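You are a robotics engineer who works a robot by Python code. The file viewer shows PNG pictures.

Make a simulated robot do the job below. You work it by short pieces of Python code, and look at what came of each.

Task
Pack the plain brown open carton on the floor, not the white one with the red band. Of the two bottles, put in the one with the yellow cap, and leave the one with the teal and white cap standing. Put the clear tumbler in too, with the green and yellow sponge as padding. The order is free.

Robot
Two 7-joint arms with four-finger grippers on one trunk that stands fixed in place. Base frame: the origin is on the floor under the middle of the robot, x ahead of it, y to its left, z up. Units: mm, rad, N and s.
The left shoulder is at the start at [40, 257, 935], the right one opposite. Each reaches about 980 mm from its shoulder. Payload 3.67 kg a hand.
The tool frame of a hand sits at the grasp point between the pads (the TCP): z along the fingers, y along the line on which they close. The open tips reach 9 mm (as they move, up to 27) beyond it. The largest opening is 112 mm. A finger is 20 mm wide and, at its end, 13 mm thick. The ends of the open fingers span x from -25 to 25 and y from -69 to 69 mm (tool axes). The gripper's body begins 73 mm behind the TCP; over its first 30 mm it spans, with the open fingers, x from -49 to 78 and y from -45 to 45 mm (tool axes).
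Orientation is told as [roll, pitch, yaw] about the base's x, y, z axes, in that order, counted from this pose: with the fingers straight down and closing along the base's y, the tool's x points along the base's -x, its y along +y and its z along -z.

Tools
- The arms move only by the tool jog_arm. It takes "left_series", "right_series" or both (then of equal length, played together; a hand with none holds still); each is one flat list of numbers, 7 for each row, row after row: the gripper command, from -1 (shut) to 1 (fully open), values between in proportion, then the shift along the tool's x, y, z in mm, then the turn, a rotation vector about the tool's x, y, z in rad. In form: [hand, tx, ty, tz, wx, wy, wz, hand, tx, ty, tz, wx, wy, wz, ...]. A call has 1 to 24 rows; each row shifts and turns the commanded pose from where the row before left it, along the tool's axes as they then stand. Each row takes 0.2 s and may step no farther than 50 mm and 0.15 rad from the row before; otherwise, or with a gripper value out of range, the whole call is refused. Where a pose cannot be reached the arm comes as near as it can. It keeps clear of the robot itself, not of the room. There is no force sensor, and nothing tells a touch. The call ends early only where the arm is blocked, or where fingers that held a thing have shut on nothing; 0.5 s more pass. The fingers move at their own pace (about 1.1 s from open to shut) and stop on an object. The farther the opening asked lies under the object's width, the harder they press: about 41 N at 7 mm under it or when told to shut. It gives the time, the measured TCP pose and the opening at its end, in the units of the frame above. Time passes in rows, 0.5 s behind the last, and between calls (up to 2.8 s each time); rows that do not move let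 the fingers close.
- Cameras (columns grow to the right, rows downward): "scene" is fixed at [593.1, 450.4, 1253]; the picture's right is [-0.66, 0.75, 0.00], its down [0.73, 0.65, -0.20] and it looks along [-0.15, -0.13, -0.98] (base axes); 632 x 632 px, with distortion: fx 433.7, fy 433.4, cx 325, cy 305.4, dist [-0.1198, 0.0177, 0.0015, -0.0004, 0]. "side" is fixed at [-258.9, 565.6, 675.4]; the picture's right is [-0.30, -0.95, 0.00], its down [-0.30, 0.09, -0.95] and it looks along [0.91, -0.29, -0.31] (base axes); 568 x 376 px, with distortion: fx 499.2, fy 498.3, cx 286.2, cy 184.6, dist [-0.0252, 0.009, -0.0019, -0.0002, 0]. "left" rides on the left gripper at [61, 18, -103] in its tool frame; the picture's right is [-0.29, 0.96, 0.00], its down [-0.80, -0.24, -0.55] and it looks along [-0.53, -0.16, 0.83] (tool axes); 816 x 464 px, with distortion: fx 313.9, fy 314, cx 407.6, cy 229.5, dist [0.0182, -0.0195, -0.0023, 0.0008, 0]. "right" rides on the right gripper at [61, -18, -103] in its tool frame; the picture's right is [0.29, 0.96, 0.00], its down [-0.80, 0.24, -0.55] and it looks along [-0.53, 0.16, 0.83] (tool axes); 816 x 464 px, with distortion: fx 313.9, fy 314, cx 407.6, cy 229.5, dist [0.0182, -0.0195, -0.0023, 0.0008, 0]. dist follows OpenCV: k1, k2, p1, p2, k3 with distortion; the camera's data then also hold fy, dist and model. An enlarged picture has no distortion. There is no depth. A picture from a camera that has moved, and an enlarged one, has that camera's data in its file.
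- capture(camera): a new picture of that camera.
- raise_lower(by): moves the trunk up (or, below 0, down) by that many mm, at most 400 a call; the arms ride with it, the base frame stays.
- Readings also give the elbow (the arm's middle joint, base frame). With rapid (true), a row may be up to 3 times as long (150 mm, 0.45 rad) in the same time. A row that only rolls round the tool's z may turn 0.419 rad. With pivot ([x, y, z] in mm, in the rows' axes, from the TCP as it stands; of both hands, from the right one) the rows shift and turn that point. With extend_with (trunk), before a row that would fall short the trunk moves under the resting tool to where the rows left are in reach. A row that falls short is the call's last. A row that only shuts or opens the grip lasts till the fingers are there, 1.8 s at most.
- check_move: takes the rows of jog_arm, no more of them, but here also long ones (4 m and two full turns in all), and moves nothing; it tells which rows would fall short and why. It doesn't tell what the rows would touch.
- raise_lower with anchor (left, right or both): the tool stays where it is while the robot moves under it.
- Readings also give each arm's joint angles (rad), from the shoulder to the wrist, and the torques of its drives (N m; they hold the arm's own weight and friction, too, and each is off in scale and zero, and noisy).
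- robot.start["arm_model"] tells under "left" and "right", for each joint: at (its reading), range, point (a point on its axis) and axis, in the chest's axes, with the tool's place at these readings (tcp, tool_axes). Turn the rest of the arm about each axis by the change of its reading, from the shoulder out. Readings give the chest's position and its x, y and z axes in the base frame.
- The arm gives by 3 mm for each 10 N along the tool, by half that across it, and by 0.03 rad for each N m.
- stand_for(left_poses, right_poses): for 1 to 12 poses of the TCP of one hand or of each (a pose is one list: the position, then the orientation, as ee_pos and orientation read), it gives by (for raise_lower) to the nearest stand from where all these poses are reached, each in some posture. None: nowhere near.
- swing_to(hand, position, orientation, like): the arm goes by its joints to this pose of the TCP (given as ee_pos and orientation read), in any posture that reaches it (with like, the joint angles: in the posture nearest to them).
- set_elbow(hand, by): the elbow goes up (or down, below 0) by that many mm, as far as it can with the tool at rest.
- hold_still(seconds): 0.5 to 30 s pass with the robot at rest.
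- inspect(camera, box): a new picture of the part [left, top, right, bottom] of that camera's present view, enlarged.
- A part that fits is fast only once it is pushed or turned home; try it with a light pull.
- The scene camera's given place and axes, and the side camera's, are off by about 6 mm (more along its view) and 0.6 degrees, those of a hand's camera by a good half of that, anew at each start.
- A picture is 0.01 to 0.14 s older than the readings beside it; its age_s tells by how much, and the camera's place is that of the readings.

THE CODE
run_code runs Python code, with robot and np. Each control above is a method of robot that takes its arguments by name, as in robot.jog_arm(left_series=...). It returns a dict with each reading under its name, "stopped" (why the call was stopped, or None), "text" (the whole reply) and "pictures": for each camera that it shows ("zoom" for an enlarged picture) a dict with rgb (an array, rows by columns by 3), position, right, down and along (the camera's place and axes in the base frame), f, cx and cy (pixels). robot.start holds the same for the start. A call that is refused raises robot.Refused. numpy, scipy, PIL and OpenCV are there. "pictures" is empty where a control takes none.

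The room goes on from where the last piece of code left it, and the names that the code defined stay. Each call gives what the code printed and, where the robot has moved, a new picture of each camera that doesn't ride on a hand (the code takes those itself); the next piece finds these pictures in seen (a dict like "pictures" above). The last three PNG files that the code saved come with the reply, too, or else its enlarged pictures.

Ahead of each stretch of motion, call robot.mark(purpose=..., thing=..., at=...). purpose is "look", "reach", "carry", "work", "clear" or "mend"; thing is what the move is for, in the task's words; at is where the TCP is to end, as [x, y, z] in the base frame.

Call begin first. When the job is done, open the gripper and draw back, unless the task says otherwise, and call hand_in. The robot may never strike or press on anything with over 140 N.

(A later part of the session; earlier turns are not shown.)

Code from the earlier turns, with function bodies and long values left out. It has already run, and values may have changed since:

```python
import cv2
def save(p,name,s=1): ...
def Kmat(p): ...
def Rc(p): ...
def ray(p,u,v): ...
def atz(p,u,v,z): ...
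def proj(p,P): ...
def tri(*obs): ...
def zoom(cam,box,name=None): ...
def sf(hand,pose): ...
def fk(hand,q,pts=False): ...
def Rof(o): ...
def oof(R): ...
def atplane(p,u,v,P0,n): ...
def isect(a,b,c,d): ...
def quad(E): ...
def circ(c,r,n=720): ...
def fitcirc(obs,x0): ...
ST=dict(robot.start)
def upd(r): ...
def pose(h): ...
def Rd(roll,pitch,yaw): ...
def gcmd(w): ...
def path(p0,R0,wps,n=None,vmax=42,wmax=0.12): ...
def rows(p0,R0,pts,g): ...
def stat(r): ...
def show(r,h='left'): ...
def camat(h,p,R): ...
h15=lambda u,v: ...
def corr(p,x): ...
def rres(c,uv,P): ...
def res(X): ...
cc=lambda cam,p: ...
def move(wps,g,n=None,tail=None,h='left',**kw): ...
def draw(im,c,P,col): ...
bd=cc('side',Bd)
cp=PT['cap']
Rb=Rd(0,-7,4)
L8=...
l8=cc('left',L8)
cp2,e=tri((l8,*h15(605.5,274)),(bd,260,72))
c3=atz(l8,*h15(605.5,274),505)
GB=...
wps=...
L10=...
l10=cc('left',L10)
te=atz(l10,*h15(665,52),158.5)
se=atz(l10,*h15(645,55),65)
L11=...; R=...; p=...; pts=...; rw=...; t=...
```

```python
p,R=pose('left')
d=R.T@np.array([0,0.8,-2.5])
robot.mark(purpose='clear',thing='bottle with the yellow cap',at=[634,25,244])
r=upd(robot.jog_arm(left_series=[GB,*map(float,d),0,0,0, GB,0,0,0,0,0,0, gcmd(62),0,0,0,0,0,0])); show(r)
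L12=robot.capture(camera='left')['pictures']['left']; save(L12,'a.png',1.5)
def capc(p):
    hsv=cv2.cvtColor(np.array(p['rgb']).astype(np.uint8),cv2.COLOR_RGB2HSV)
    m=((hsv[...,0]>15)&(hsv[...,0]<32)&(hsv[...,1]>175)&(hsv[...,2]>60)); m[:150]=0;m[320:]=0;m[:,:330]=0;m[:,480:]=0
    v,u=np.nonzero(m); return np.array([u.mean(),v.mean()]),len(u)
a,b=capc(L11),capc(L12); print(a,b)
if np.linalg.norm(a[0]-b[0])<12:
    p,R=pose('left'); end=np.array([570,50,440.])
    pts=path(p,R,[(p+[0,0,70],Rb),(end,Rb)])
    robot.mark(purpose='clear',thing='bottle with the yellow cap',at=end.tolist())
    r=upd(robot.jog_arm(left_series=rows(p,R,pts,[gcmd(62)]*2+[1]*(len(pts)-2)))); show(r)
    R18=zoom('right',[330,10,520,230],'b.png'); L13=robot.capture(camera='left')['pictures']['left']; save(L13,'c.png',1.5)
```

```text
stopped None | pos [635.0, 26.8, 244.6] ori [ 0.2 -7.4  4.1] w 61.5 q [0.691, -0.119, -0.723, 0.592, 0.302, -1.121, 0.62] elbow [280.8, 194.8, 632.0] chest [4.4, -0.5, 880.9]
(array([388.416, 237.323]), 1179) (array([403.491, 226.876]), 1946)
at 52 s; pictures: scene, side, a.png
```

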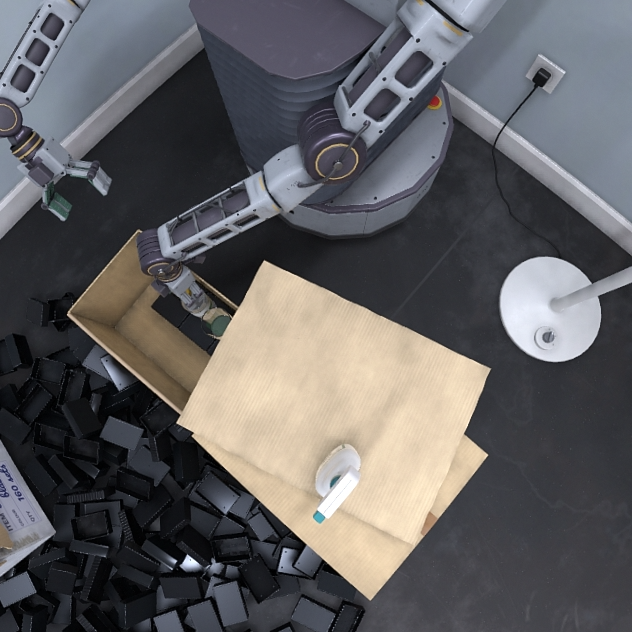

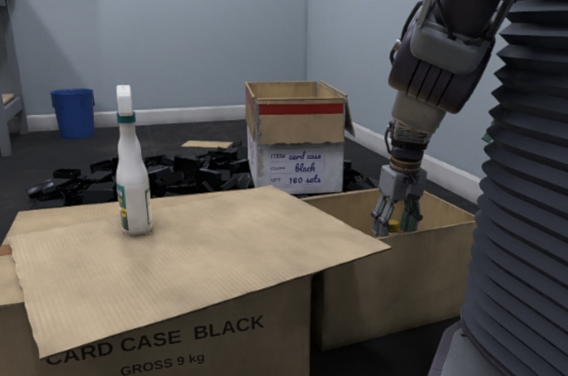

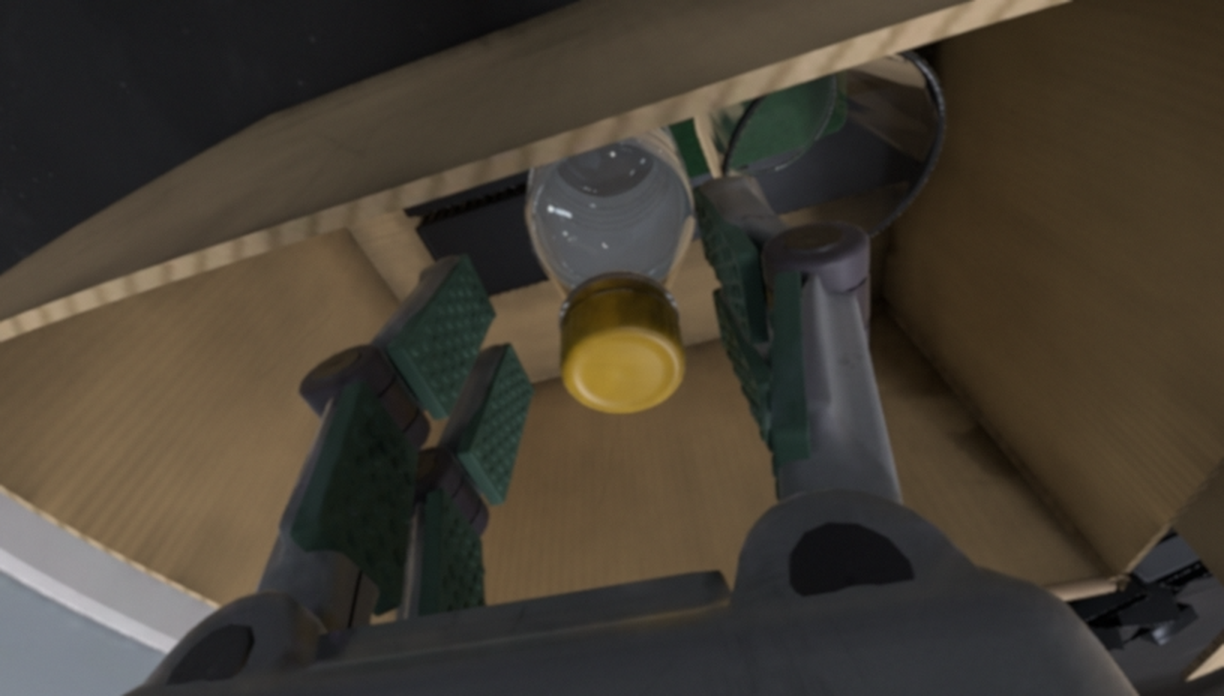

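```python
for i in range(3):
    Lx=robot.capture(camera='left')['pictures']['left']; print(capc(Lx))
save(Lx,'a.png',1.5); R18=zoom('right',[385,20,465,110],'b.png')
```

```text
(array([403.759, 227.931]), 1877)
(array([403.137, 226.154]), 2027)
(array([403.407, 226.301]), 2011)
at 52 s; pictures: a.png, b.png
```

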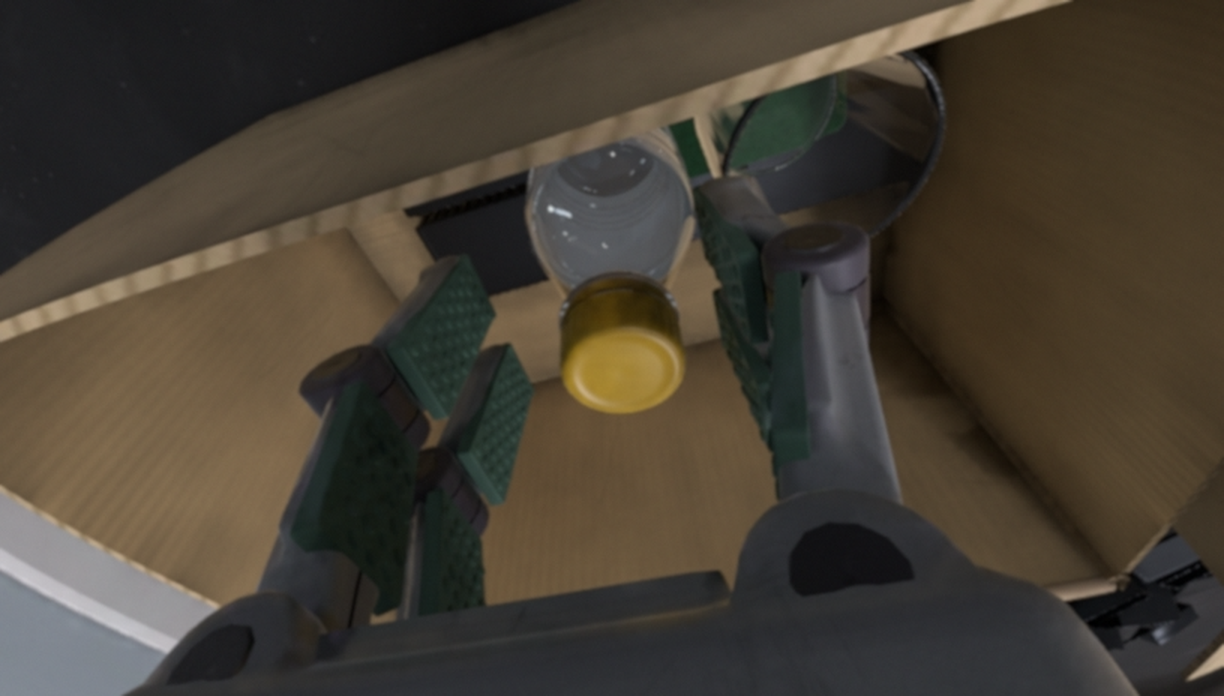

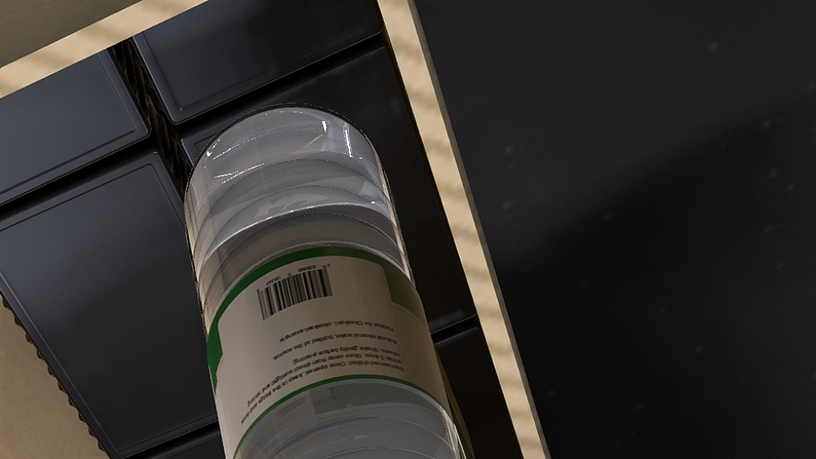

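```python
p,R=pose('left'); end=np.array([570,60,440.])
pts=path(p,R,[(p+[0,1,70],Rb),(end,Rb)])
robot.mark(purpose='clear',thing='bottle with the yellow cap',at=end.tolist())
r=upd(robot.jog_arm(left_series=rows(p,R,pts,[gcmd(70)]*2+[1]*(len(pts)-2)))); show(r)
R19=zoom('right',[330,10,520,230],'a.png'); S19=zoom('scene',[140,250,260,370],'b.png'); D19=zoom('side',[290,160,500,300],'c.png')
```

```text
stopped None | pos [572.4, 58.4, 440.2] ori [ 0.1 -6.9  3.6] w 111.3 q [0.506, 0.176, -0.684, 1.552, 0.37, -1.745, 0.74] elbow [230.1, 297.4, 586.4] chest [3.8, -0.6, 880.0]
at 54 s; pictures: scene, side, a.png, b.png, c.png
```

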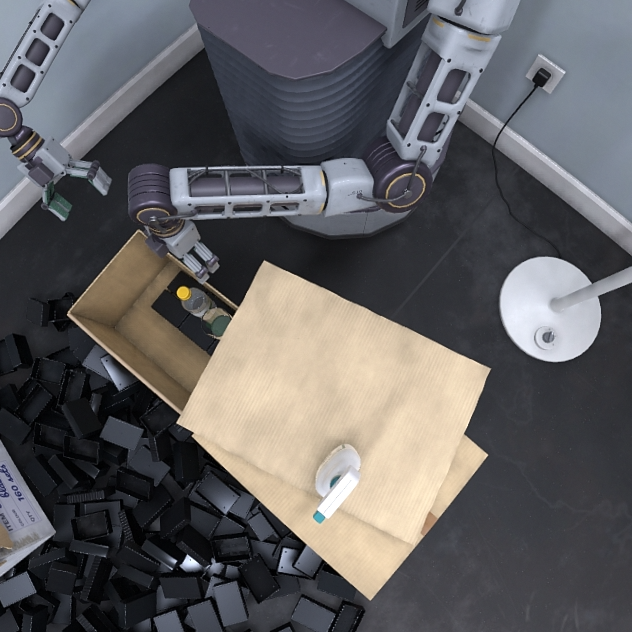

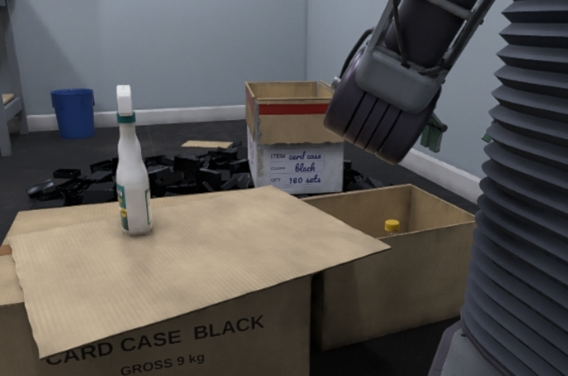

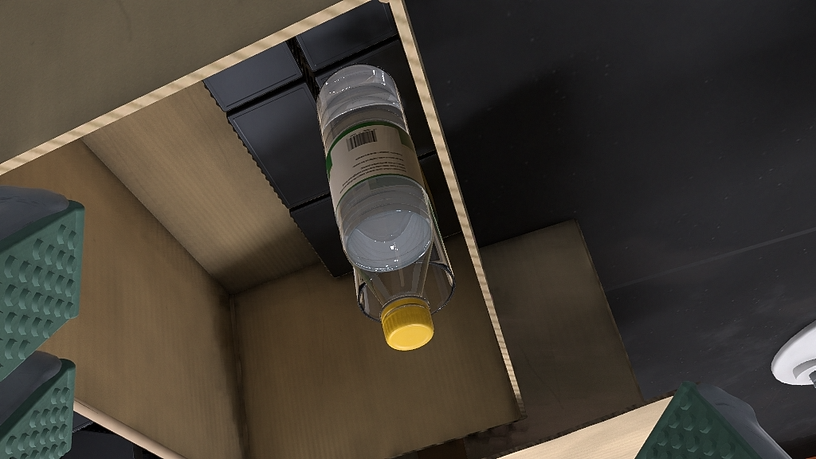

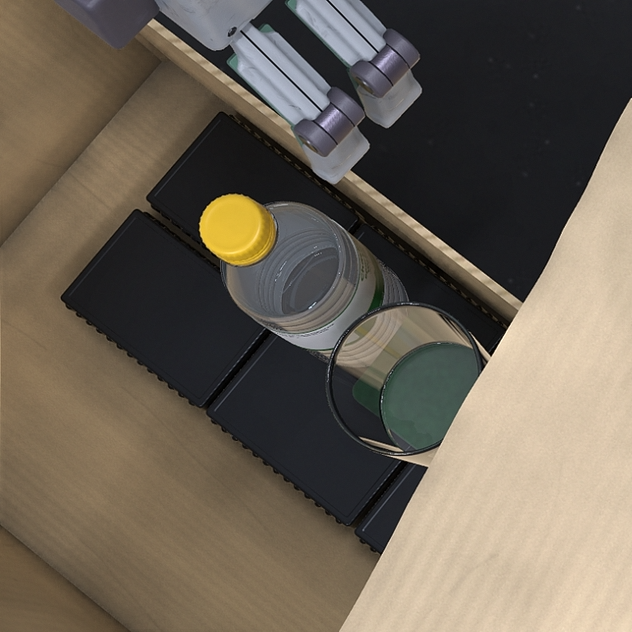

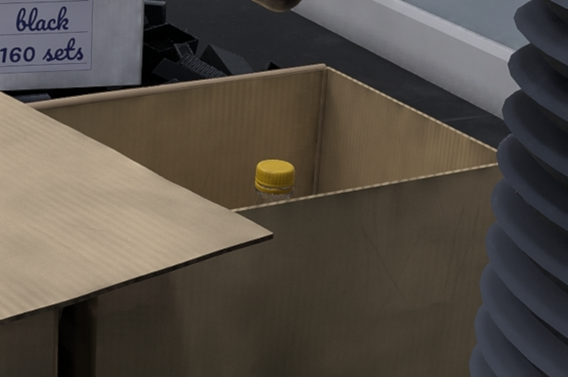

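Request:
hand_in()

```text
Handed in.
```

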